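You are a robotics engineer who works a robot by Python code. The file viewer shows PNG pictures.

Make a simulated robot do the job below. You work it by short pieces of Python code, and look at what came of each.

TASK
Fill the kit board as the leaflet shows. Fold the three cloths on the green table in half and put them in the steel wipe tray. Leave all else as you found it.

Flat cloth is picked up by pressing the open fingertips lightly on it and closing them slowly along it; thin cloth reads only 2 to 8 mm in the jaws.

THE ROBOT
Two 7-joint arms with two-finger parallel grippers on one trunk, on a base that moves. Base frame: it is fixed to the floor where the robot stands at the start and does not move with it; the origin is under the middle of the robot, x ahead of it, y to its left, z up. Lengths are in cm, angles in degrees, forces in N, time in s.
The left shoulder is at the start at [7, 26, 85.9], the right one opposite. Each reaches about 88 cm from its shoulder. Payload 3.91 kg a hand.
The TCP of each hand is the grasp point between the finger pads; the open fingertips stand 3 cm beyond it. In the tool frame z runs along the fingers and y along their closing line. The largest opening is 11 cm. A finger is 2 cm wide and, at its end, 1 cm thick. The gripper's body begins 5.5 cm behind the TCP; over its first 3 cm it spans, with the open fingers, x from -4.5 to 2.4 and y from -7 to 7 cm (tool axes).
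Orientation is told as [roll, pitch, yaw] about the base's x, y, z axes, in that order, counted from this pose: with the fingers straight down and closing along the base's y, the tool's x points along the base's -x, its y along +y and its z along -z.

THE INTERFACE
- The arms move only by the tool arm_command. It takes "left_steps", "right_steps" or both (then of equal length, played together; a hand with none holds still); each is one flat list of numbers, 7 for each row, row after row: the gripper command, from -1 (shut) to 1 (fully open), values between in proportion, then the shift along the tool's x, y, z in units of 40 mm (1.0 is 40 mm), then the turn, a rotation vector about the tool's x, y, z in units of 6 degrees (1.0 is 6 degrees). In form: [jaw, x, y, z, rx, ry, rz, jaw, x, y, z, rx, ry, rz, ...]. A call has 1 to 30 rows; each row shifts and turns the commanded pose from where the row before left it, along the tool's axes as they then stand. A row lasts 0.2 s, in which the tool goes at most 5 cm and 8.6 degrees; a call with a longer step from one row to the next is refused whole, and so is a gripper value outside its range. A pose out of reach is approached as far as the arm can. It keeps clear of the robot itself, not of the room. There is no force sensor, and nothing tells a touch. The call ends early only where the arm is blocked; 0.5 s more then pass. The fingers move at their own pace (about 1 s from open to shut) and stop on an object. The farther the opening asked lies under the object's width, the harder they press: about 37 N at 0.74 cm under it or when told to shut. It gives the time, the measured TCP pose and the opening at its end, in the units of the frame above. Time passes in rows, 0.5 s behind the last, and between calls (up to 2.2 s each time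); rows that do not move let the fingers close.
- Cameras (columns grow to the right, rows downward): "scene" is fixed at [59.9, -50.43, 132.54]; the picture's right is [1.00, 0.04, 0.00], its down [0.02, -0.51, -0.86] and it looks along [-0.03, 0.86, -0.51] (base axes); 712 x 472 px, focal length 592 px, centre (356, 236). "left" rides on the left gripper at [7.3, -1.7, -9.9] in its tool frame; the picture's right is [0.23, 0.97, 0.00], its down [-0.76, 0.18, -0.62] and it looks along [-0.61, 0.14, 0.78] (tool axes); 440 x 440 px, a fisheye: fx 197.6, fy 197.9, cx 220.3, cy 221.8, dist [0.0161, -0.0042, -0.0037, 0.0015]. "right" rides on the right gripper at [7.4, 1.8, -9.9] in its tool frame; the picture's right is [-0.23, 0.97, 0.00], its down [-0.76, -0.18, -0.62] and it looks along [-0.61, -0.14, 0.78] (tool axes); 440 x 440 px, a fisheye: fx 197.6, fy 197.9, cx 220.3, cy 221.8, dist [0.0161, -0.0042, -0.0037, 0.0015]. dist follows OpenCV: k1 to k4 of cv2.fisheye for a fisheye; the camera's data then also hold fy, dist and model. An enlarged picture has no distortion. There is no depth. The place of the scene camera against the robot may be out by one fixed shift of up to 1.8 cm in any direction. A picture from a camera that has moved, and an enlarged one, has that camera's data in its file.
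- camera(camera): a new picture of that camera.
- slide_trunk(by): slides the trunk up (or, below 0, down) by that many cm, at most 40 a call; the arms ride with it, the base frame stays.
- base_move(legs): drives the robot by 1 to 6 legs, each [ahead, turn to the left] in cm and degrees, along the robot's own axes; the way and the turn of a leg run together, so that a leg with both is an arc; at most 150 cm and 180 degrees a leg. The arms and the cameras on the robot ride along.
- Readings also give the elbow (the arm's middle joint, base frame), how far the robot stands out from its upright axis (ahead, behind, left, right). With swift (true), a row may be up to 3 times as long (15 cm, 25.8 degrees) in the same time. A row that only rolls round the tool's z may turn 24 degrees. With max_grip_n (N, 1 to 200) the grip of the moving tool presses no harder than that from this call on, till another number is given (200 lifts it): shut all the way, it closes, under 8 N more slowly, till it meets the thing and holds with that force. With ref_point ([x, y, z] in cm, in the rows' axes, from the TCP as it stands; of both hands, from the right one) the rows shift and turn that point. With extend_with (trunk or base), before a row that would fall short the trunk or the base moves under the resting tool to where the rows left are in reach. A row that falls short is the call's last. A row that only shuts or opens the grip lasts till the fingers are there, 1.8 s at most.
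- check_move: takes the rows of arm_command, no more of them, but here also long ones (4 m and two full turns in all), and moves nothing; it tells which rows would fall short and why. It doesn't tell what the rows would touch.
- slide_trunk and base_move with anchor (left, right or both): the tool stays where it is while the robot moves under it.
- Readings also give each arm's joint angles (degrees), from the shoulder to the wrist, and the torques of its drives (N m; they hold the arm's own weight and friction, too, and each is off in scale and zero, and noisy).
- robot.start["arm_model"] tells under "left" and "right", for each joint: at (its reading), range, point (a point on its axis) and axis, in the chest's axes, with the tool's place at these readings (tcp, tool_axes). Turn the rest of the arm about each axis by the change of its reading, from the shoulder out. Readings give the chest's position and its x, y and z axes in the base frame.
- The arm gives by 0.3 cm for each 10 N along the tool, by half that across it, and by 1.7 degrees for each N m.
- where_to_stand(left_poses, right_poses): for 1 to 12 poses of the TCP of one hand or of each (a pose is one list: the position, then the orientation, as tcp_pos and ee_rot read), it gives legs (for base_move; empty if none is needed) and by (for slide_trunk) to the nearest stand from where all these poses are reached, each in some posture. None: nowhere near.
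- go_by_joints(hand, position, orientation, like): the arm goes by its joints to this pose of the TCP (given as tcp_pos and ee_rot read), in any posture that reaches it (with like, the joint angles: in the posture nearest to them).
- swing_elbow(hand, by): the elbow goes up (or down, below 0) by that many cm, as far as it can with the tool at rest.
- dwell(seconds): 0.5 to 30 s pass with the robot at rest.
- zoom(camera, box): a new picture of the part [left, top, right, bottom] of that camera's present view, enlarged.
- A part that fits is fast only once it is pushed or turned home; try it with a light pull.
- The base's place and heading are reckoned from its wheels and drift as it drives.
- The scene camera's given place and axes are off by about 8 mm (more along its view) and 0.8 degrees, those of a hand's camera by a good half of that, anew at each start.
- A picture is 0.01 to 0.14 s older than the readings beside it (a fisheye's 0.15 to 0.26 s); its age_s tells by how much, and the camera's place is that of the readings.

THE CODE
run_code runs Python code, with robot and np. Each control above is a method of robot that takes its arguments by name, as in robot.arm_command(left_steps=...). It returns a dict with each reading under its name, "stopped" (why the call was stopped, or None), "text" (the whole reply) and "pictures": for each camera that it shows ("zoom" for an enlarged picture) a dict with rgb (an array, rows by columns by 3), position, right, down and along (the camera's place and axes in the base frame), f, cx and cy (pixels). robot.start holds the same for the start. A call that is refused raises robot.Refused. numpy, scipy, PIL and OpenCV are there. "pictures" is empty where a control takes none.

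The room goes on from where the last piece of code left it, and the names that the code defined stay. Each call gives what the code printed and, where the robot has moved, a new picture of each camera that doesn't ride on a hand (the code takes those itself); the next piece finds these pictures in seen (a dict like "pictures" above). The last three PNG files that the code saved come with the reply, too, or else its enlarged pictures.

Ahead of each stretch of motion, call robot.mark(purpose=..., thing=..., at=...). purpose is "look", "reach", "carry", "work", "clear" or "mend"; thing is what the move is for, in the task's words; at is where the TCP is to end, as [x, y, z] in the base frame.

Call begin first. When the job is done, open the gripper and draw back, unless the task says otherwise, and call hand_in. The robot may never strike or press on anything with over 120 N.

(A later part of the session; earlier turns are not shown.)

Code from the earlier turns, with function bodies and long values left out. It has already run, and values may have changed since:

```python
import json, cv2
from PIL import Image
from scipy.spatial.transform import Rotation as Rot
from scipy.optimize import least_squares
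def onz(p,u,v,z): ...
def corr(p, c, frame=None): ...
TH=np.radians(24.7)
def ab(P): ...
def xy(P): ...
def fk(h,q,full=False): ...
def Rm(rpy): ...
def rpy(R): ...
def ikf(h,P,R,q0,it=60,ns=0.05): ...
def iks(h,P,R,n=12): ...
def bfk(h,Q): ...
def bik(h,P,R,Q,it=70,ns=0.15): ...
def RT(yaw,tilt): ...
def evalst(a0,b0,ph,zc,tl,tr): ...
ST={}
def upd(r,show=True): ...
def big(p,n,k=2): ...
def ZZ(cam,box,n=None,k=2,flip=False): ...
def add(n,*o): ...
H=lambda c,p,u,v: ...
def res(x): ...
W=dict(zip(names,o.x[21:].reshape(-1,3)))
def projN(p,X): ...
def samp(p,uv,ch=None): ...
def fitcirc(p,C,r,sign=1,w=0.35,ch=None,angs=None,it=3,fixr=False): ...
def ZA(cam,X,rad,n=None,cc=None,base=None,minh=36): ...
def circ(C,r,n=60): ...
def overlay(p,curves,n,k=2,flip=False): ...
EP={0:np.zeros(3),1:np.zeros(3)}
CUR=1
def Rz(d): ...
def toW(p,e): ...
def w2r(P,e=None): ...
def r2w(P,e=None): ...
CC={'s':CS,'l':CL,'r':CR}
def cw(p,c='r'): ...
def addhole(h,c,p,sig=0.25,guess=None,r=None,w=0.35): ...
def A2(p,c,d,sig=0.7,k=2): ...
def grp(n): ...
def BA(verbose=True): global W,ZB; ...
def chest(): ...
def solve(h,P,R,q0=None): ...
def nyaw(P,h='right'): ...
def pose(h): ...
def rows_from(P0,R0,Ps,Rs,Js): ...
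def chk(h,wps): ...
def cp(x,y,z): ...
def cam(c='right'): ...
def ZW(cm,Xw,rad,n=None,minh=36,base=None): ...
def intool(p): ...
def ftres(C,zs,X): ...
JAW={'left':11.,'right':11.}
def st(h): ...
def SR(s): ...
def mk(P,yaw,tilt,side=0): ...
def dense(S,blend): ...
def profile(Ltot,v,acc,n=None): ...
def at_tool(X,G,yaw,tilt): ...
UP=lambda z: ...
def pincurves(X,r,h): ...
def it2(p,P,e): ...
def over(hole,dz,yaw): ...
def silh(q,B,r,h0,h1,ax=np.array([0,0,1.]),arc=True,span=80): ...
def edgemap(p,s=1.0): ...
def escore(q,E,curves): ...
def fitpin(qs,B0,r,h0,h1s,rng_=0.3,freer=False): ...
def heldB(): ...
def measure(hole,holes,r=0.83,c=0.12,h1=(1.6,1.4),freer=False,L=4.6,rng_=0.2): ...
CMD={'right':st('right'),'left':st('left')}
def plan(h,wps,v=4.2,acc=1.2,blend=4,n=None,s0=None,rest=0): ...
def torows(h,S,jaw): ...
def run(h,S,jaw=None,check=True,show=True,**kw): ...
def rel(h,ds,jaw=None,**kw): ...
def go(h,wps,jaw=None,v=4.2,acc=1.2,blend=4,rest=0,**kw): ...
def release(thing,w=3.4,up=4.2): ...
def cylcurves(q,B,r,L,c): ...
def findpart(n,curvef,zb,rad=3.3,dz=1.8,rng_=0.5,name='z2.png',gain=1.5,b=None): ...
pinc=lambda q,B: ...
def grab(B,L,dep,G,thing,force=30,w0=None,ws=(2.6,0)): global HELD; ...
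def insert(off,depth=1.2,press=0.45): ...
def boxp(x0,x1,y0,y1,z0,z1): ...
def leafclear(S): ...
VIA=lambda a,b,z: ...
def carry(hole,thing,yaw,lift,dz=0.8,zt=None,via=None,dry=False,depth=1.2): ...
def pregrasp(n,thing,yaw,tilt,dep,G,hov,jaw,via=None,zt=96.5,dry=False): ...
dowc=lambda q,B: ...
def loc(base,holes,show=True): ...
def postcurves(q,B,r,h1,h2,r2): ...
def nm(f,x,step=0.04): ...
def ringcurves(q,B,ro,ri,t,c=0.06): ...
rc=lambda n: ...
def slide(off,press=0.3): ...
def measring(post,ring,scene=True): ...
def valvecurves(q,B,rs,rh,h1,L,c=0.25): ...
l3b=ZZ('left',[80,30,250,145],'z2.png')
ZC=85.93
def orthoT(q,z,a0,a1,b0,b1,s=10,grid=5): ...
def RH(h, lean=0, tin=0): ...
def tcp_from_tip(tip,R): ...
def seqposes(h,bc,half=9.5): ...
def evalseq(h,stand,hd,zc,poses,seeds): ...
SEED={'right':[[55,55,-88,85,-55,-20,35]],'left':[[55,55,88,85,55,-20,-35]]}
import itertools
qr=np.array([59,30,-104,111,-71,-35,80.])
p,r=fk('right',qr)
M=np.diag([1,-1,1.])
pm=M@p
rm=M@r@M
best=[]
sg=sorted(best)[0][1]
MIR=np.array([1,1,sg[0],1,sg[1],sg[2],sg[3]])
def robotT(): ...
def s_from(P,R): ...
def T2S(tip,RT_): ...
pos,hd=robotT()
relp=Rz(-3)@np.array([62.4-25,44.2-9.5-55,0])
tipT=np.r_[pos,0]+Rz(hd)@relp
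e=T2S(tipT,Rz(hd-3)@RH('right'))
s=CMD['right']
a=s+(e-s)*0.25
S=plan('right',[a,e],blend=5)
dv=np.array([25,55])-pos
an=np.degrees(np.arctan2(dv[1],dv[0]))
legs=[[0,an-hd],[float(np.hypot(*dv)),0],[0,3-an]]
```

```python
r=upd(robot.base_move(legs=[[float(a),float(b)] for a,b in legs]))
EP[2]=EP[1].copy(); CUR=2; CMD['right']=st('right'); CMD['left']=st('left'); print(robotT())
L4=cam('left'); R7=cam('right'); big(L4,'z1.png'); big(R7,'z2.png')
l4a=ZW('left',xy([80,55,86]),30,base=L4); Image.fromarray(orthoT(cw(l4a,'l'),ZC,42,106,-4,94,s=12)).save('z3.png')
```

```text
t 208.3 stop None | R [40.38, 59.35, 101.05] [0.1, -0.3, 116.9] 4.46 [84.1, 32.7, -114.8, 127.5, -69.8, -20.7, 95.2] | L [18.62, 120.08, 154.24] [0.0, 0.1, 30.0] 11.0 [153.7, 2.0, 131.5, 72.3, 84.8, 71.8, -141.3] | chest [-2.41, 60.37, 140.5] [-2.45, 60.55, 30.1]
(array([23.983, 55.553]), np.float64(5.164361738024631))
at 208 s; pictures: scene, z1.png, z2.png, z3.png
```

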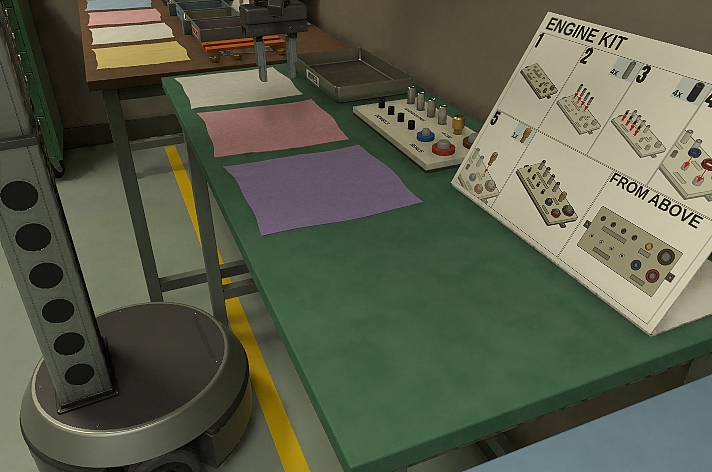

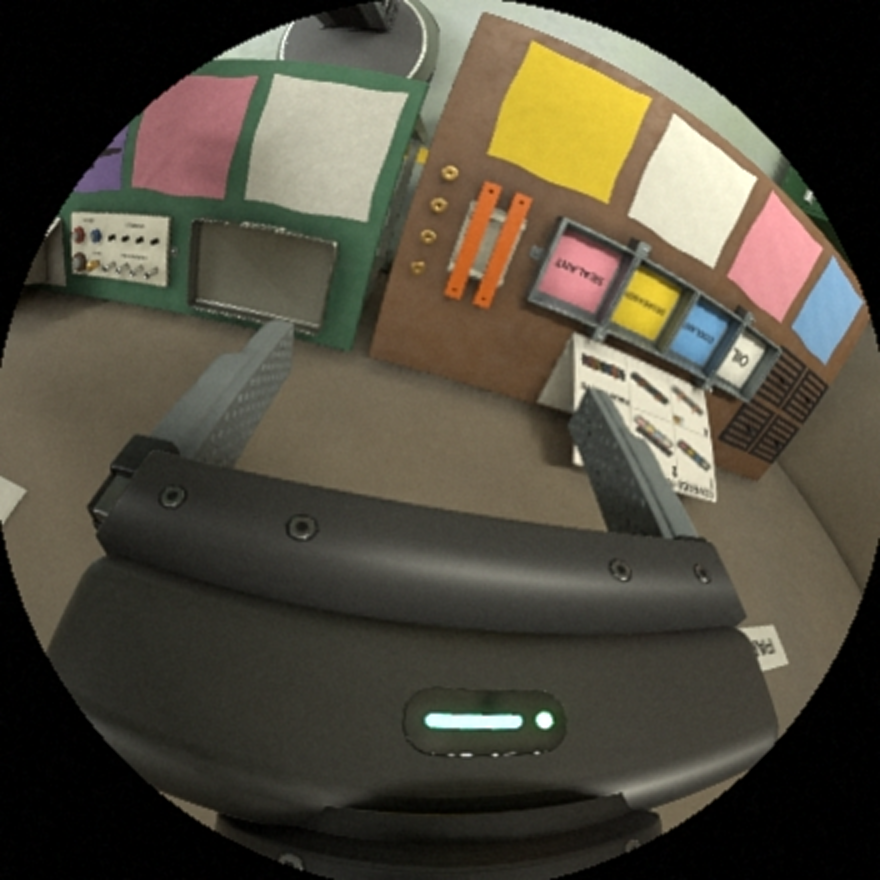

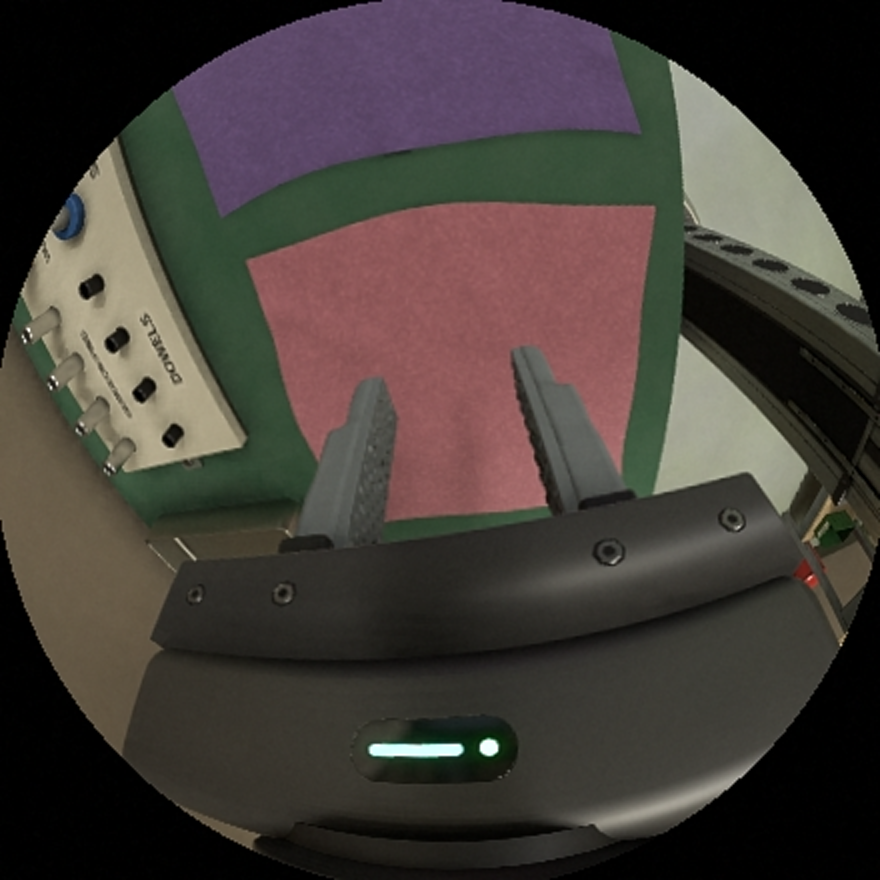

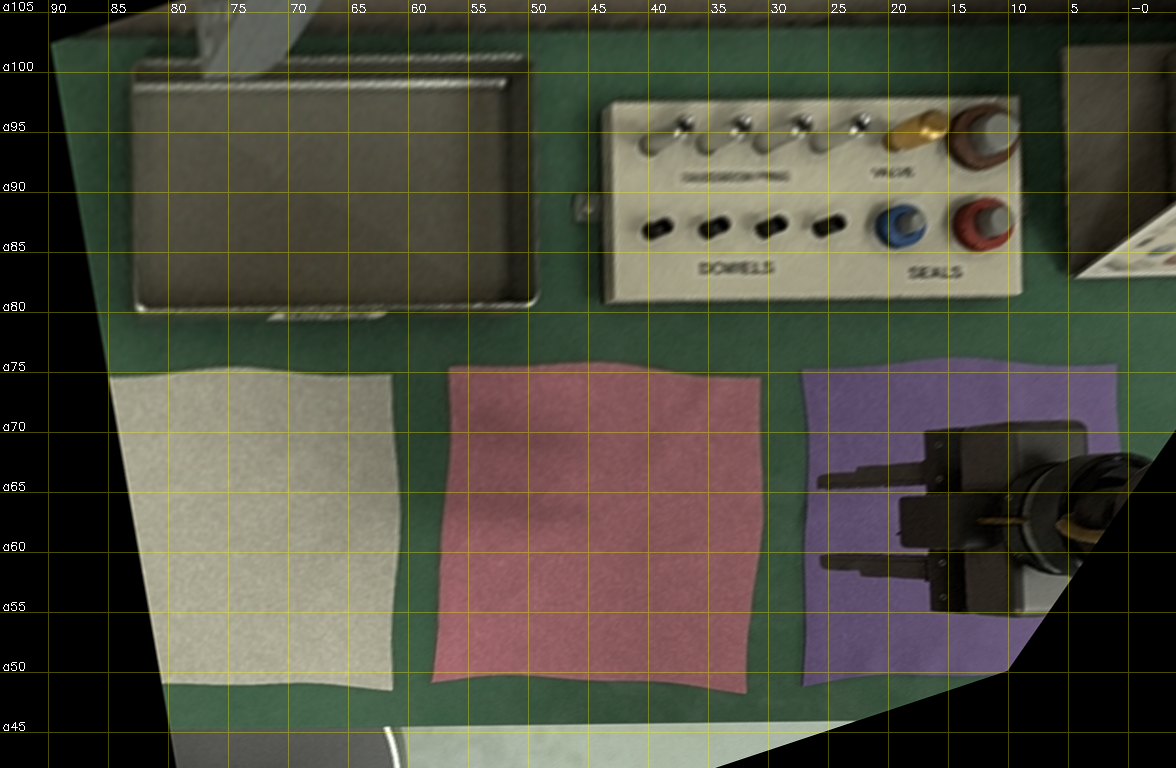

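```python
def reloc(L):
    def res(e): return np.concatenate([(onz(toW(corr(p,CC[c]),e),u,v,X[2])-X)[:2] for c,p,u,v,X in L]+[[(e[2]-EP[CUR][2])*0.2]])
    o=least_squares(res,EP[CUR],loss='soft_l1',f_scale=0.15); EP[CUR]=o.x; print('EP',o.x,'res',o.fun.round(2))
def o2px(q,col,row,a1=106,b1=94,s=12,z=ZC): return projN(q,xy([a1-row/s,b1-col/s,z]))
q=cw(l4a,'l')
LL=[('l',l4a,*o2px(q,c_,r_),W[n]) for n,(c_,r_) in dict(purpA=(803,686),purpD=(802,370),purpC=(1118,365),pinkA=(746,693),pinkC=(761,378),pinkD=(449,367)).items()]
RR=[('r',R7,u/2,v/2,W[n]) for n,(u,v) in dict(purpA=(641,134),purpD=(222,217),pinkA=(655,206),pinkC=(247,260),bFL=(246,441)).items()]
reloc(RR+LL); print(robotT())
# map the corners known only from the left camera through the same picture
q=cw(l4a,'l'); dd=np.mean([(W[n]-onz(q,u,v,ZC)) for n,(c,p,u,v,X) in zip(['purpA','purpD','purpC','pinkA','pinkC','pinkD'],LL)],0); print('left cam bias',dd)
for n in('pinkB','whiteA','whiteB','whiteC','whiteD'): W[n]=W[n]+xy([0.0,0.4,0])
CLOTH={'pink':['pinkA','pinkB','pinkC','pinkD']}
def clothmask(im,name):
    h=cv2.cvtColor(im,cv2.COLOR_RGB2HSV).astype(int); H_,S_,V_=h[...,0],h[...,1],h[...,2]
    return {'pink':((H_>160)|(H_<8))&(S_>60),'purple':(H_>115)&(H_<150)&(S_>50),'white':(S_<50)&(V_>110)}[name]
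im=orthoT(cw(l3b,'l'),ZC,42,106,-4,94,s=12,grid=0); EDG={}
for name,bc in(('pink',44),('purple',14),('white',74)):
    m=clothmask(im,name); m[:int((106-78)*12)]=0; m[int((106-47)*12):]=0
    for b in(bc-9.5,bc-5,bc,bc+5,bc+9.5):
        rows=np.where(m[:,int((94-b)*12)])[0]; a1,a0=106-rows.min()/12,106-(rows.max()+1)/12; print(name,b,round(a0,2),round(a1,2),'mid',round((a0+a1)/2,2),'len',round(a1-a0,2))
    cols=np.where(m[int((106-62.5)*12),max(0,int((94-bc-15)*12)):int((94-bc+15)*12)])[0]+max(0,int((94-bc-15)*12)); print('  b range',94-(cols.max()+1)/12,94-cols.min()/12)
```

```text
EP [-0.892 -0.244  0.459] res [-0.22  0.35 -0.31  0.38 -0.21  0.35 -0.31  0.36 -0.79 -0.4   0.16 -0.13  0.18 -0.06  0.52 -0.3   0.17 -0.07  0.17  0.02  0.08 -0.11  0.04]
(array([24.436, 55.689]), np.float64(4.9405768110588895))
left cam bias [-0.213  0.108  0.001]
pink 34.5 48.92 74.92 mid 61.92 len 26.0
pink 39 49.58 75.5 mid 62.54 len 25.92
pink 44 49.75 76.17 mid 62.96 len 26.42
pink 49 50.17 75.92 mid 63.04 len 25.75
pink 53.5 50.17 75.92 mid 63.04 len 25.75
  b range 30.25 56.833333333333336
purple 4.5 49.83 75.33 mid 62.58 len 25.5
purple 9 50.08 75.58 mid 62.83 len 25.5
purple 14 50.0 76.08 mid 63.04 len 26.08
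purple 19 50.17 75.75 mid 62.96 len 25.58
purple 23.5 49.83 75.33 mid 62.58 len 25.5
  b range 0.4166666666666714 26.58333333333333
white 64.5 49.33 75.25 mid 62.29 len 25.92
white 69 49.67 75.5 mid 62.58 len 25.83
white 74 49.5 76.08 mid 62.79 len 26.58
white 79 49.67 75.67 mid 62.67 len 26.0
white 83.5 49.42 75.25 mid 62.33 len 25.83
  b range 60.333333333333336 86.91666666666667
at 208 s; pictures: none, as the robot has not moved
```

```python
e=T2S([63.0,56,102],RH('left')); q,er,m,el=solve('left',e[:3],SR(e),SEED['left'][0]); print(e,q,er,m,el)
q0=np.array(ST['left_joint angles']); c,A=chest(); p,r_,pts,_=bfk('left',q0+(q-q0)*np.linspace(0,1,11)[:,None])
print(np.array([np.r_[ab(r2w(A@x+c)),ab(A@rr[:,2])] for x,rr in zip(p,r_)]).round(1))
robot.mark(purpose='reach',thing='pink cloth',at=w2r(xy([63,53.3,88.7])).tolist())
try:
    r=upd(robot.go_by_joints(hand='left',position=e[:3].tolist(),orientation=rpy(SR(e)).tolist(),like=q.tolist())); CMD['left']=st('left'); print(r['left_elbow'])
except robot.Refused as ex: print('refused',ex)
```

```text
[ 32.323  77.227 105.    -64.841  -0.      0.   ] [  89.76    -6.878 -109.133  103.634  -71.475   -4.664  104.957] 1.582553402315483e-14 12.525449322667413 [ 26.588  98.543 139.333]
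[[ 68.8 100.6 154.2  -0.   -0.   -1. ]
 [ 64.1 114.2 153.3  -0.1   0.2  -1. ]
 [ 53.6 124.8 158.9  -0.2   0.5  -0.8]
 [ 40.9 126.5 171.8  -0.5   0.7  -0.5]
 [ 31.6 115.6 187.7  -0.8   0.6  -0. ]
 [ 30.5  93.2 198.9  -0.9   0.2   0.4]
 [ 37.6  65.8 197.6  -0.7  -0.4   0.5]
 [ 48.9  43.  181.1  -0.5  -0.8   0.3]
 [ 58.6  33.1 153.7  -0.2  -0.9  -0.3]
 [ 63.1  38.7 125.1  -0.1  -0.6  -0.8]
 [ 63.   56.  105.   -0.    0.   -1. ]]
t 215.6 stop None | R [40.39, 59.31, 101.03] [0.1, -0.3, 116.9] 4.46 [83.9, 32.7, -114.8, 127.3, -69.8, -20.8, 95.0] | L [32.32, 77.31, 104.97] [-0.1, -0.1, -64.9] 11.0 [88.1, -6.1, -107.3, 103.4, -73.7, -5.7, 104.0] | chest [-2.38, 60.3, 140.63] [-2.45, 60.55, 30.1]
[26.4, 98.9, 138.5]
at 216 s; pictures: scene
```

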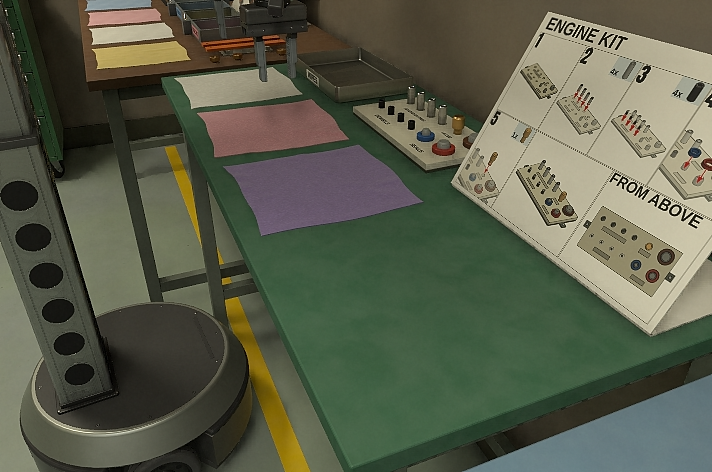

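```python
L5=cam('left'); R8=cam('right'); big(L5,'z1.png')
g1=ZZ('left',[90,140,165,215]); g2=ZZ('left',[265,175,340,250]); g1['tcp']=g2['tcp']=pose('left')
Image.fromarray(np.hstack([cv2.resize(np.clip(g['rgb']*1.3,0,255).astype('u1'),None,fx=2,fy=2,interpolation=cv2.INTER_CUBIC) for g in(g1,g2)])).save('z2.png')
for g,ys in((g1,-5.5),(g2,5.5)):
    for x_ in(1,-1): print(x_,ys,projN(corr(intool(g),CC['l']),np.array([x_,ys,3.]))*2)
Image.fromarray(np.hstack([orthoT(cw(L5,'l'),ZC,44,82,26,66,s=18),orthoT(cw(R8,'r'),ZC,44,82,22,62,s=18)])).save('z3.png')
```

```text
1 -5.5 [727.479 349.367]
-1 -5.5 [727.008 574.64 ]
1 5.5 [333.484 257.833]
-1 5.5 [217.927 462.35 ]
at 216 s; pictures: z1.png, z2.png, z3.png
```

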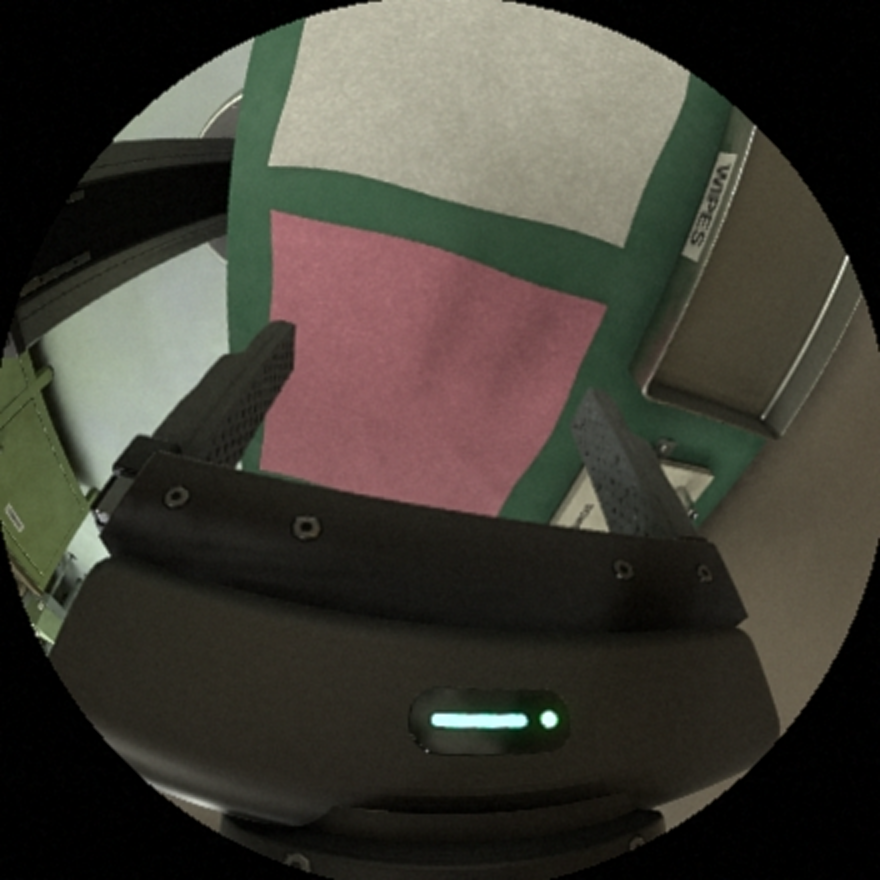

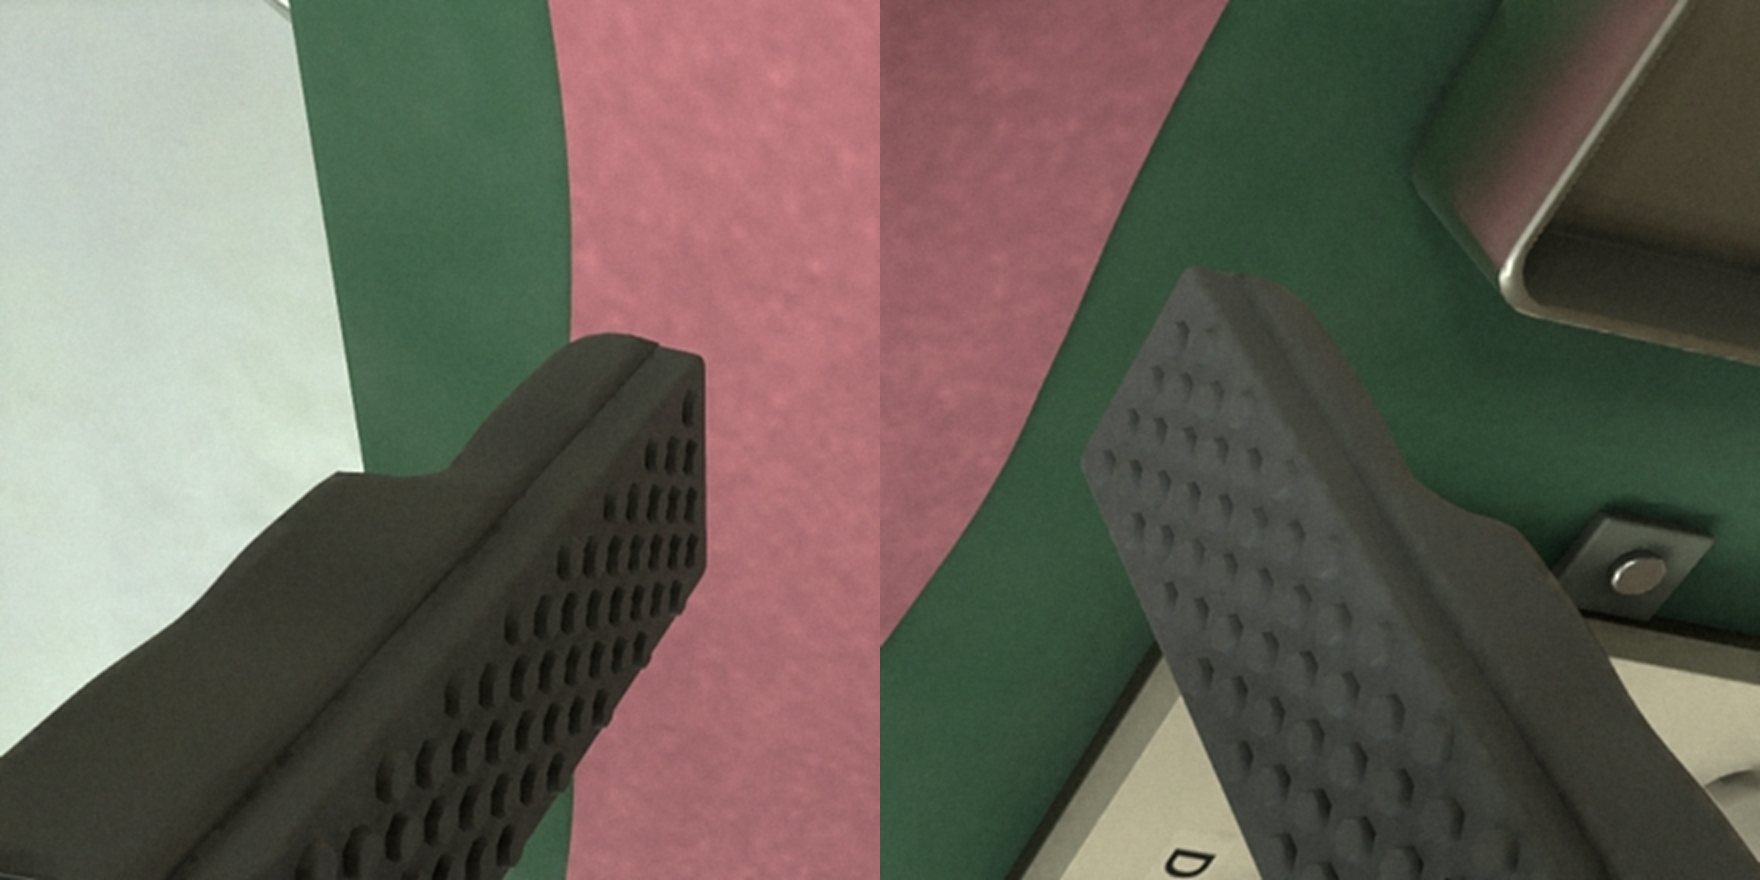

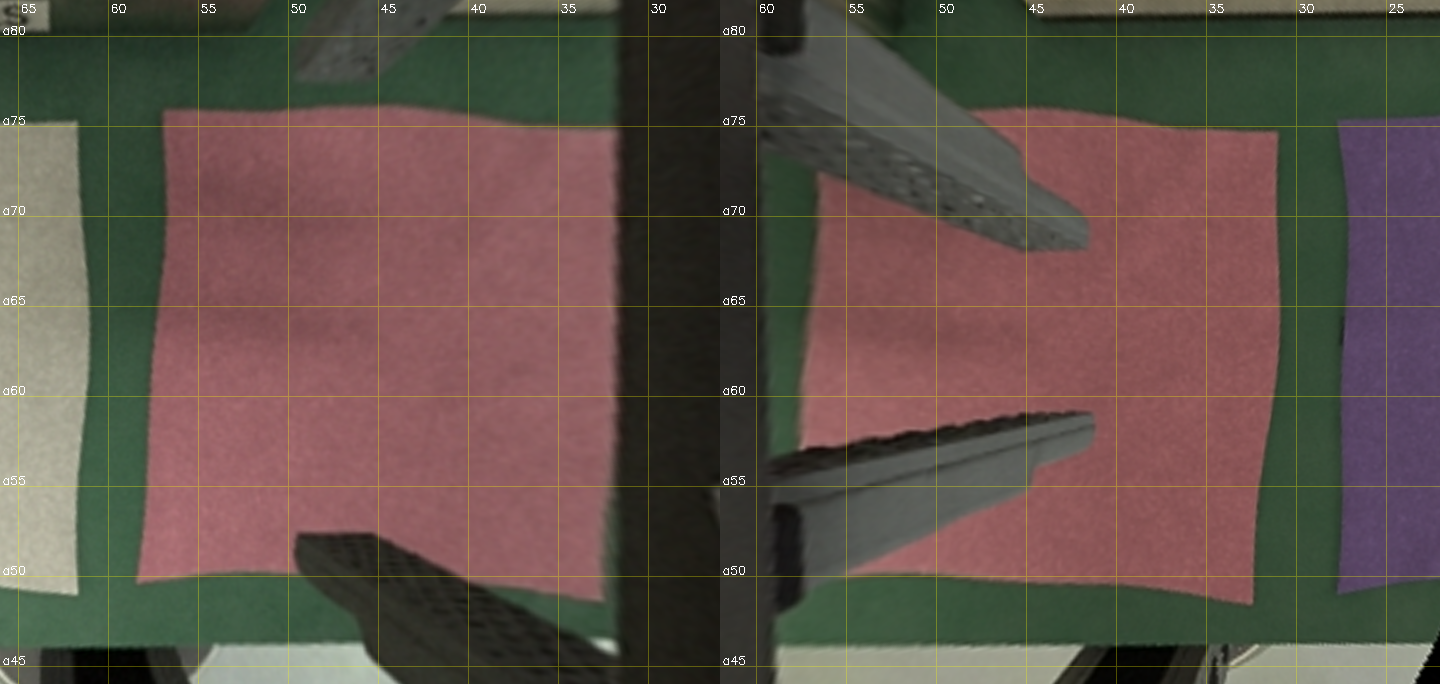

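```python
CC['l']=CC['l']+[0.135,0,0,0,0,0]
reloc([('r',R8,u/2,v/2,W[n]) for n,(u,v) in dict(purpA=(641,134),purpD=(222,217),pinkA=(655,206),pinkC=(247,260)).items()]+[('l',L5,606/2,305/2,W['pinkD'])])
def clothgeo(q,name,bs,bc):
    im=orthoT(q,ZC,44,82,bc-20,bc+20,s=18,grid=0); m=clothmask(im,name); out=[]
    for b in bs:
        rows=np.where(m[:,int((bc+20-b)*18)])[0]; rows=rows[(rows>(82-78)*18)&(rows<(82-47)*18)]; a1,a0=82-rows.min()/18,82-(rows.max()+1)/18; out.append((b,round(a0,2),round(a1,2),round((a0+a1)/2,2)))
    cols=np.where(m[int((82-62.5)*18),5*18:35*18])[0]+90; return out,(bc+20-(cols.max()+1)/18,bc+20-cols.min()/18)
print(clothgeo(cw(L5,'l'),'pink',[53.7,35],44)); print(clothgeo(cw(R8,'r'),'pink',[34,37],44))
def run2(SL,SRr,jl=None,jr=None,check=True,**kw):
    SL=np.array(SL);SRr=np.array(SRr); rl,j1=torows('left',SL,jl); rr,j2=torows('right',SRr,jr if jr is not None else jl)
    if check:
        c=robot.check_move(left_steps=rl,right_steps=rr)['text']
        if 'short' in c or 'every row' not in c: raise RuntimeError(c)
    if kw.pop('dry',False): return
    r=robot.arm_command(left_steps=rl,right_steps=rr,**kw); upd(r,False); JAW.update(left=j1,right=j2); CMD.update(left=SL[-1].copy(),right=SRr[-1].copy())
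    print('t',r['time_s'],'n',len(SL),'stop',r['stopped'],'chz',r['chest position'][2])
    for h in('left','right'): print(' ',h,'err',st(h)-CMD[h],'w',r[h+'_width'],'q',r[h+'_joint angles'],'tq',r[h+'_joint torques'][:4])
    if r['stopped']: CMD.update(left=st('left'),right=st('right')); raise RuntimeError(r['text'])
    return r
def plan2(wl,wr,**kw):
    n=max(len(plan('left',wl,**kw)),len(plan('right',wr,**kw)))-kw.get('rest',0)
    return plan('left',wl,n=n,**kw),plan('right',wr,n=n,**kw)
def HS(h,tip,yaw=0,lean=0): return T2S(tip,Rz(yaw)@RH(h,lean))
PK={'right':[61.95,34.2],'left':[63.0,53.8]}; YW=-2.7
SL,SRr=plan2([HS('left',PK['left']+[91],YW),HS('left',PK['left']+[86.6],YW)],[HS('right',PK['right']+[91],YW),HS('right',PK['right']+[86.6],YW)],v=3,acc=0.9,blend=2)
SL=np.vstack([SL]+[HS('left',PK['left']+[z],YW) for z in(86.2,85.9,85.7,85.7)]); SRr=np.vstack([SRr]+[HS('right',PK['right']+[z],YW) for z in(86.2,85.9,85.7,85.7)])
run2(SL,SRr,4.5,dry=True); print(len(SL),SL[-1],SRr[-1])
```

```text
EP [-1.153  0.106  0.421] res [ 0.04 -0.01 -0.08  0.03  0.05 -0.02 -0.09  0.01  0.07 -0.   -0.01]
([(53.7, np.float64(50.33), np.float64(75.94), np.float64(63.14)), (35, np.float64(49.33), np.float64(75.11), np.float64(62.22))], (np.float64(31.055555555555557), np.float64(57.111111111111114)))
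([(34, np.float64(48.78), np.float64(74.83), np.float64(61.81)), (37, np.float64(49.39), np.float64(75.0), np.float64(62.19))], (np.float64(30.611111111111114), np.float64(56.77777777777778)))
13 [ 33.049  75.562  88.7   -67.579  -0.      0.   ] [ 40.419  57.371  88.7   112.421  -0.      0.   ]
at 216 s; pictures: scene
```

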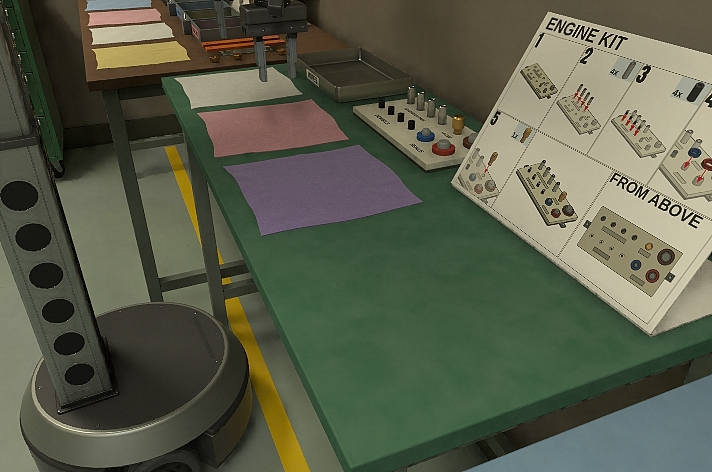

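```python
robot.mark(purpose='reach',thing='pink cloth',at=SRr[-1][:3].tolist())
run2(SL,SRr,4.5,max_grip_n=200)
def both(n='z1.png',k=1.8):
    a,b=cam('left'),cam('right'); Image.fromarray(np.hstack([cv2.resize(p['rgb'],None,fx=k,fy=k,interpolation=cv2.INTER_CUBIC) for p in(a,b)])).save(n); return a,b
both(); ps=ZW('scene',xy([62,44,88]),13,'z2.png')
```

```text
t 218.3 n 13 stop None chz 140.53
  left err [-0.039 -0.082  0.43  -0.121 -0.2    0.   ] w 4.53 q [71.5, -12.3, -121.1, 79.8, -60.7, -13.2, 85.9] tq [11.96, -1.95, 7.07, 0.68]
  right err [ 0.071 -0.051  0.43   0.079  0.    -0.1  ] w 4.45 q [68.6, 34.1, -118.1, 111.1, -57.1, -30.3, 80.0] tq [13.03, 0.54, 6.37, 2.57]
at 218 s; pictures: scene, z1.png, z2.png
```

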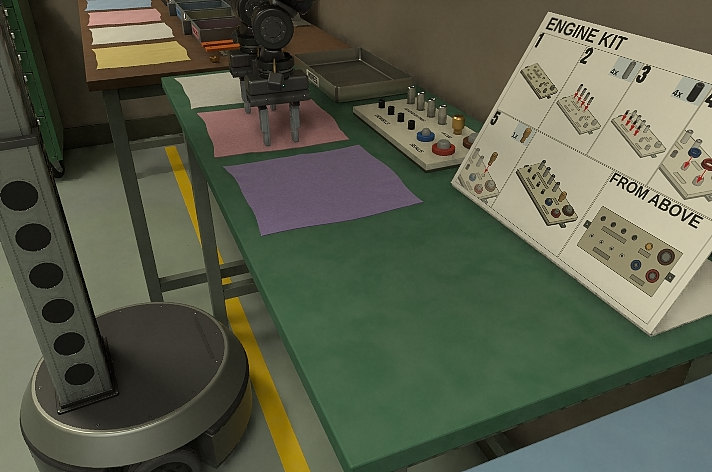

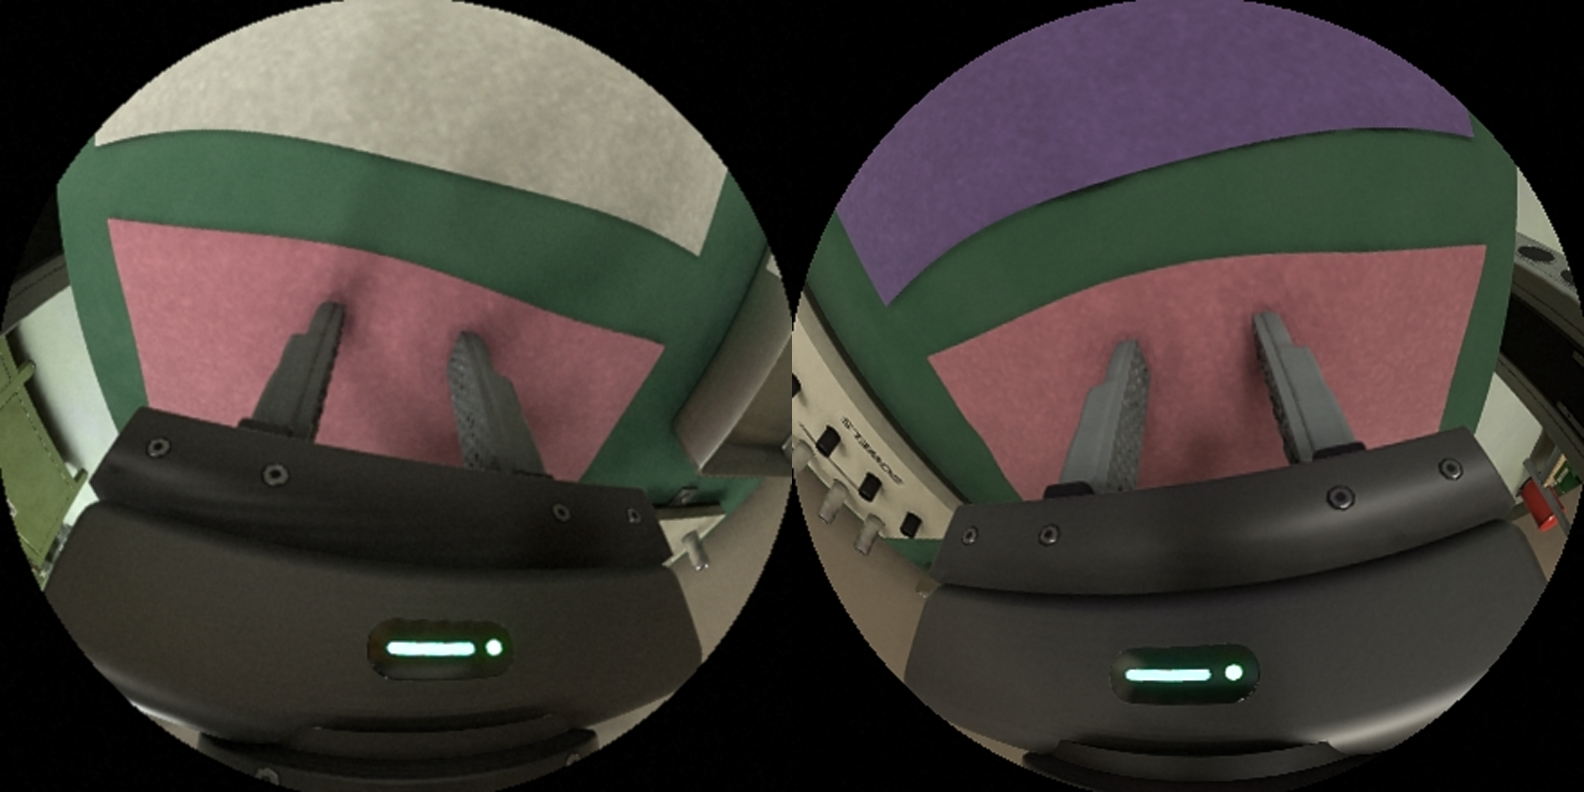

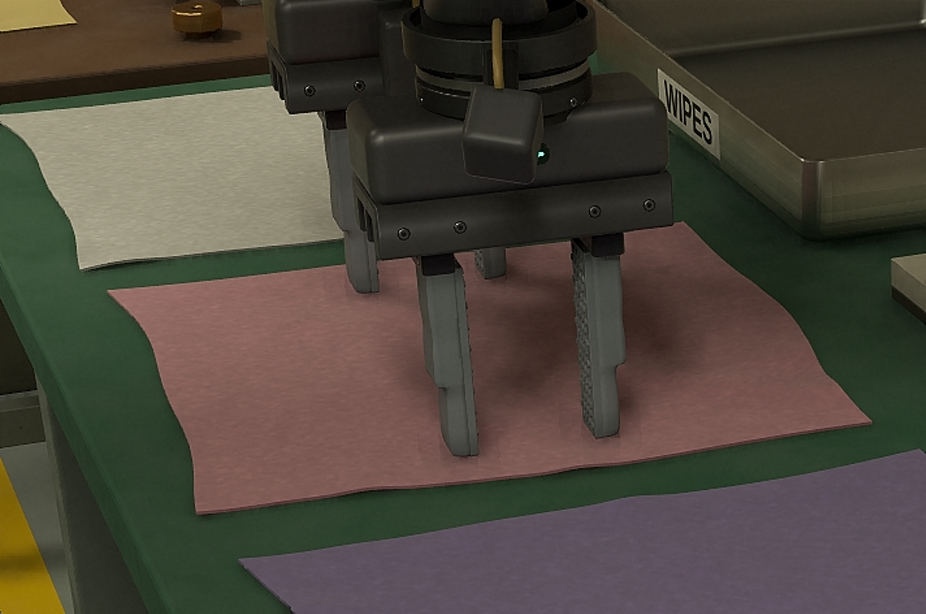

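```python
robot.mark(purpose='work',thing='pink cloth',at=SRr[-1][:3].tolist())
J=[4.1,3.6,3.1,2.6,2.1,1.6,1.1,0.6,0,0]
run2([HS('left',PK['left']+[85.85],YW)]*len(J),[HS('right',PK['right']+[85.85],YW)]*len(J),J)
both(); ps=ZW('scene',xy([62,44,88]),13,'z2.png')
```

```text
t 221.9 n 10 stop None chz 140.49
  left err [-0.049 -0.102  0.29  -0.121  0.     0.1  ] w 0.21 q [71.5, -12.1, -120.9, 80.2, -60.6, -13.5, 86.0] tq [12.56, -0.99, 7.14, 1.48]
  right err [-0.099 -0.051  0.28   0.179  0.     0.1  ] w 0.21 q [68.6, 33.9, -118.0, 111.3, -57.4, -30.2, 80.3] tq [16.07, 1.9, 7.03, 1.2]
at 222 s; pictures: scene, z1.png, z2.png
```

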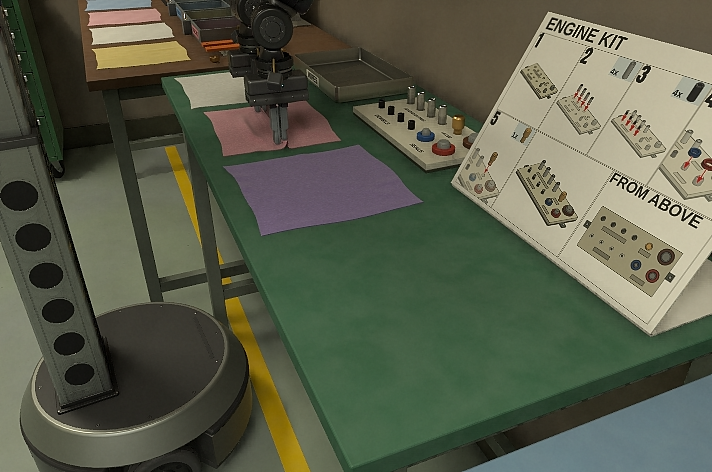

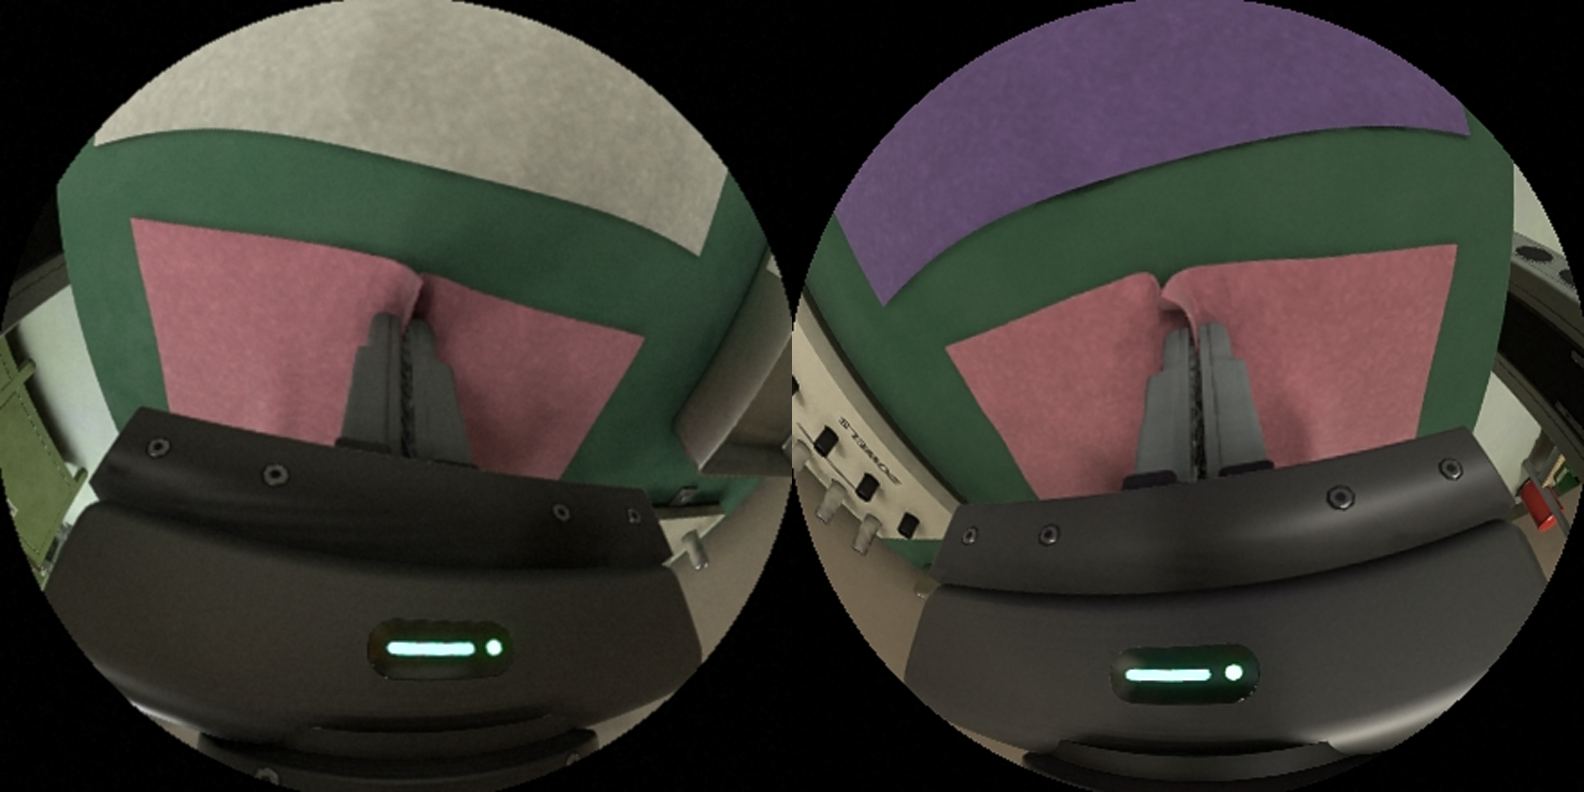

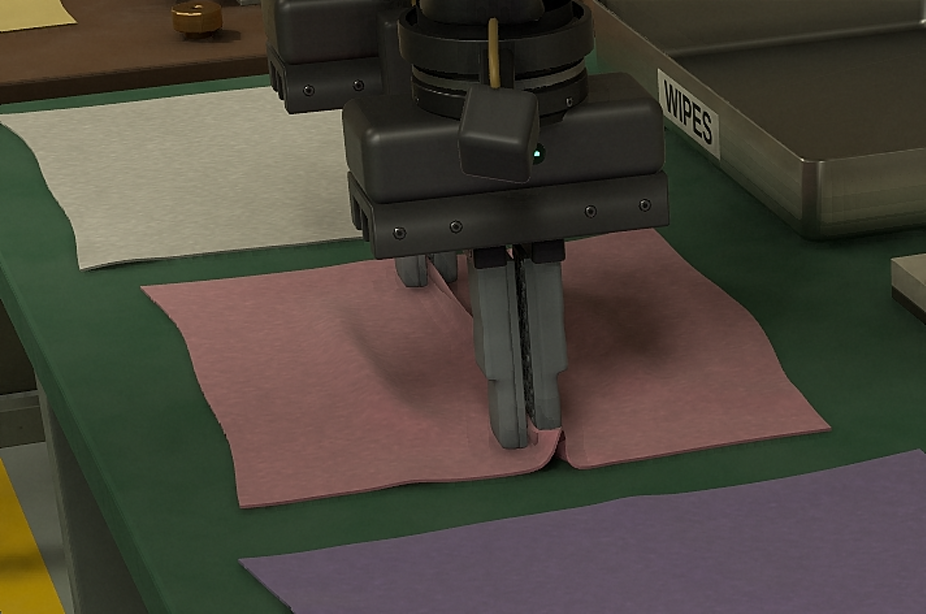

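```python
def pair(c,yaw=0,lean=0,half=9.8):
    d=Rz(yaw)@[0,half,0]; return HS('left',np.array(c)+d,yaw,lean),HS('right',np.array(c)-d,yaw,lean)
def pairpath(wps,c0,v=3.0,acc=0.8,blend=4,rest=0,n=None):
    # waypoints: a,b,z,yaw,lean of the pinched line's centre
    S=plan('left',[np.r_[w,0] for w in wps],v=v,acc=acc,blend=blend,s0=np.r_[c0,0],rest=rest,n=n)
    P=[pair(s[:3],s[3],s[4],HALF) for s in S]; return np.array([p[0] for p in P]),np.array([p[1] for p in P]),S[-1,:5]
pl,pr=np.array(PK['left']),np.array(PK['right']); HALF=np.linalg.norm(pl-pr)/2; YW0=np.degrees(np.arctan2(-(pl-pr)[0],(pl-pr)[1])); print(HALF,YW0)
CEN=np.r_[(pl+pr)/2,85.85,YW0,0]
SL,SRr,CEN2=pairpath([[62.5,44,97,-2,0],[65,46,102.5,0,3]],CEN,v=2.2,acc=0.6,rest=2)
robot.mark(purpose='work',thing='pink cloth',at=SRr[-1][:3].tolist())
run2(SL,SRr); CEN=CEN2
both(); ps=ZW('scene',xy([64,44,95]),15,'z2.png')
```

```text
9.814052424966963 -3.066485501125886
t 224.8 n 14 stop None chz 140.62
  left err [ 0.008 -0.048  0.024  0.179  0.    -0.1  ] w 0.21 q [91.8, -7.0, -110.8, 103.0, -69.8, -5.7, 104.4] tq [15.2, 1.39, 10.91, 0.6]
  right err [-0.005 -0.057 -0.006 -0.021 -0.2    0.   ] w 0.21 q [92.5, 31.6, -116.2, 130.5, -70.0, -17.1, 100.9] tq [17.9, 0.02, 8.61, 0.93]
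at 225 s; pictures: scene, z1.png, z2.png
```

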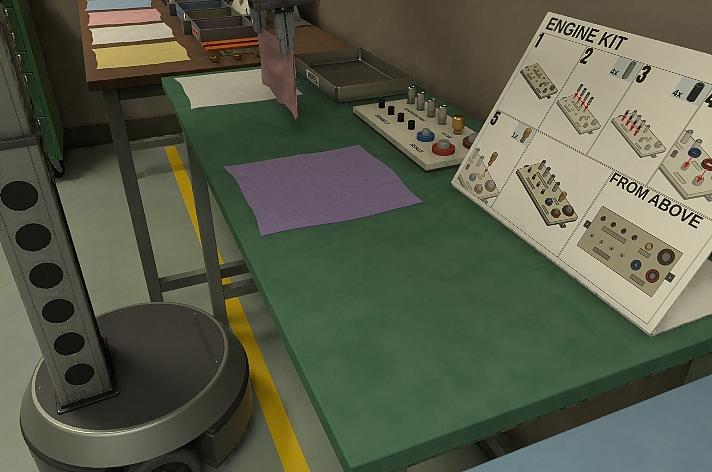

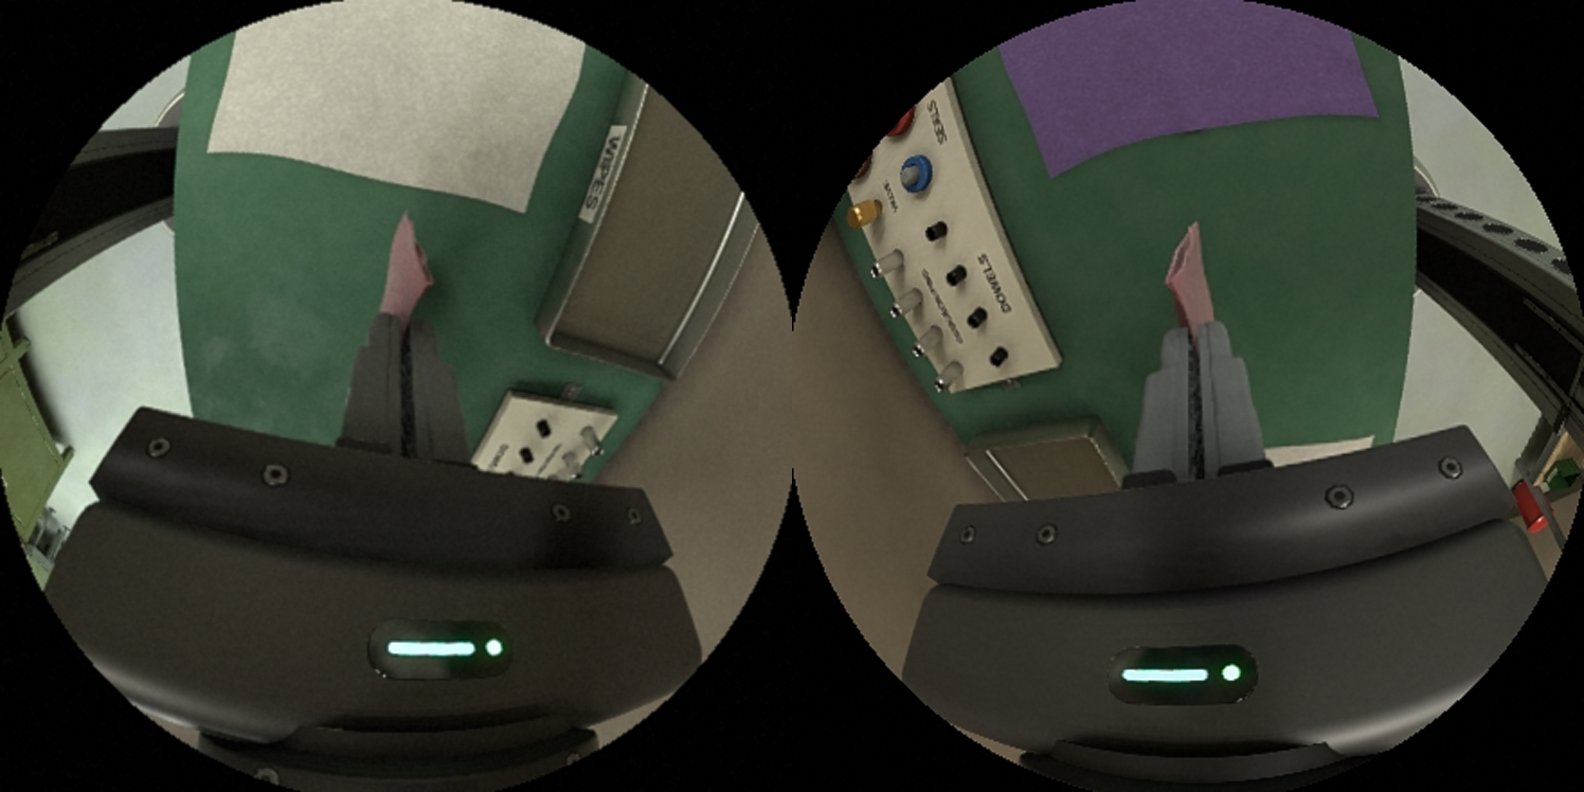

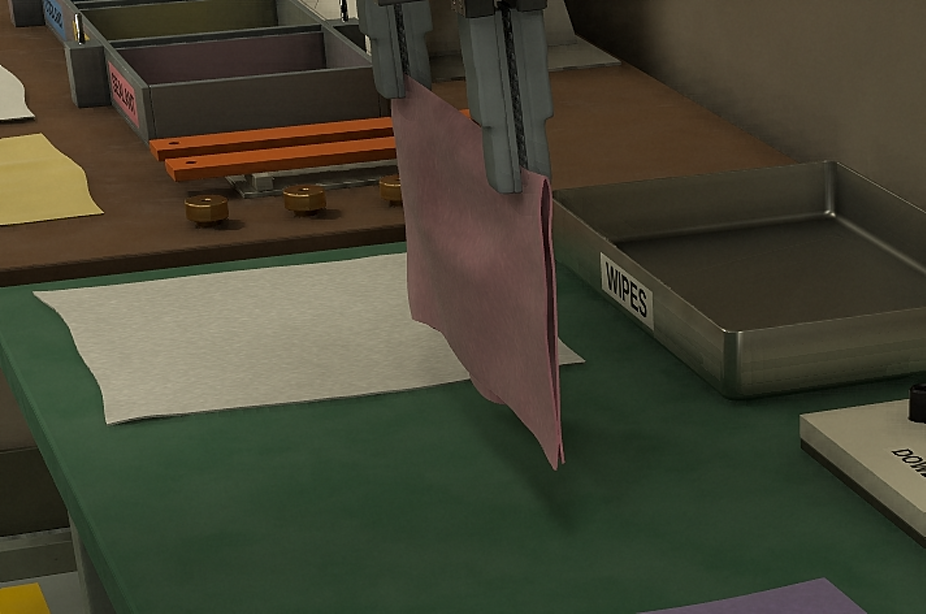

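```python
SL,SRr,CEN2=pairpath([[76,63,104.8,0,12],[95.5,67.2,104.6,0,24],[96.5,67.2,100.2,0,25]],CEN,v=3.0,acc=0.6,blend=[9,3.5],rest=2)
robot.mark(purpose='carry',thing='pink cloth',at=pair([85,67.2,87.1],0,25)[1][:3].tolist())
print(len(SL)); run2(SL,SRr); CEN=CEN2
La,Ra=both(); ps=ZW('scene',xy([92,65,93]),15,'z2.png')
Image.fromarray(np.hstack([orthoT(cw(La,'l'),89.75,74,106,62,92,s=22),orthoT(cw(Ra,'r'),89.75,74,106,42,72,s=22)])).save('z3.png')
```

```text
21
t 229.5 n 21 stop None chz 140.43
  left err [-0.057 -0.034  0.071  0.279 -0.3    0.1  ] w 0.21 q [88.1, 9.7, -121.6, 58.5, -45.0, -5.0, 49.8] tq [19.46, 1.98, 8.48, -2.56]
  right err [ 0.02   0.017  0.021 -0.121 -0.1    0.   ] w 0.21 q [85.2, -8.7, -120.4, 43.6, -53.9, -4.9, 63.8] tq [26.28, 0.84, 6.65, -2.07]
at 230 s; pictures: scene, z1.png, z2.png, z3.png
```

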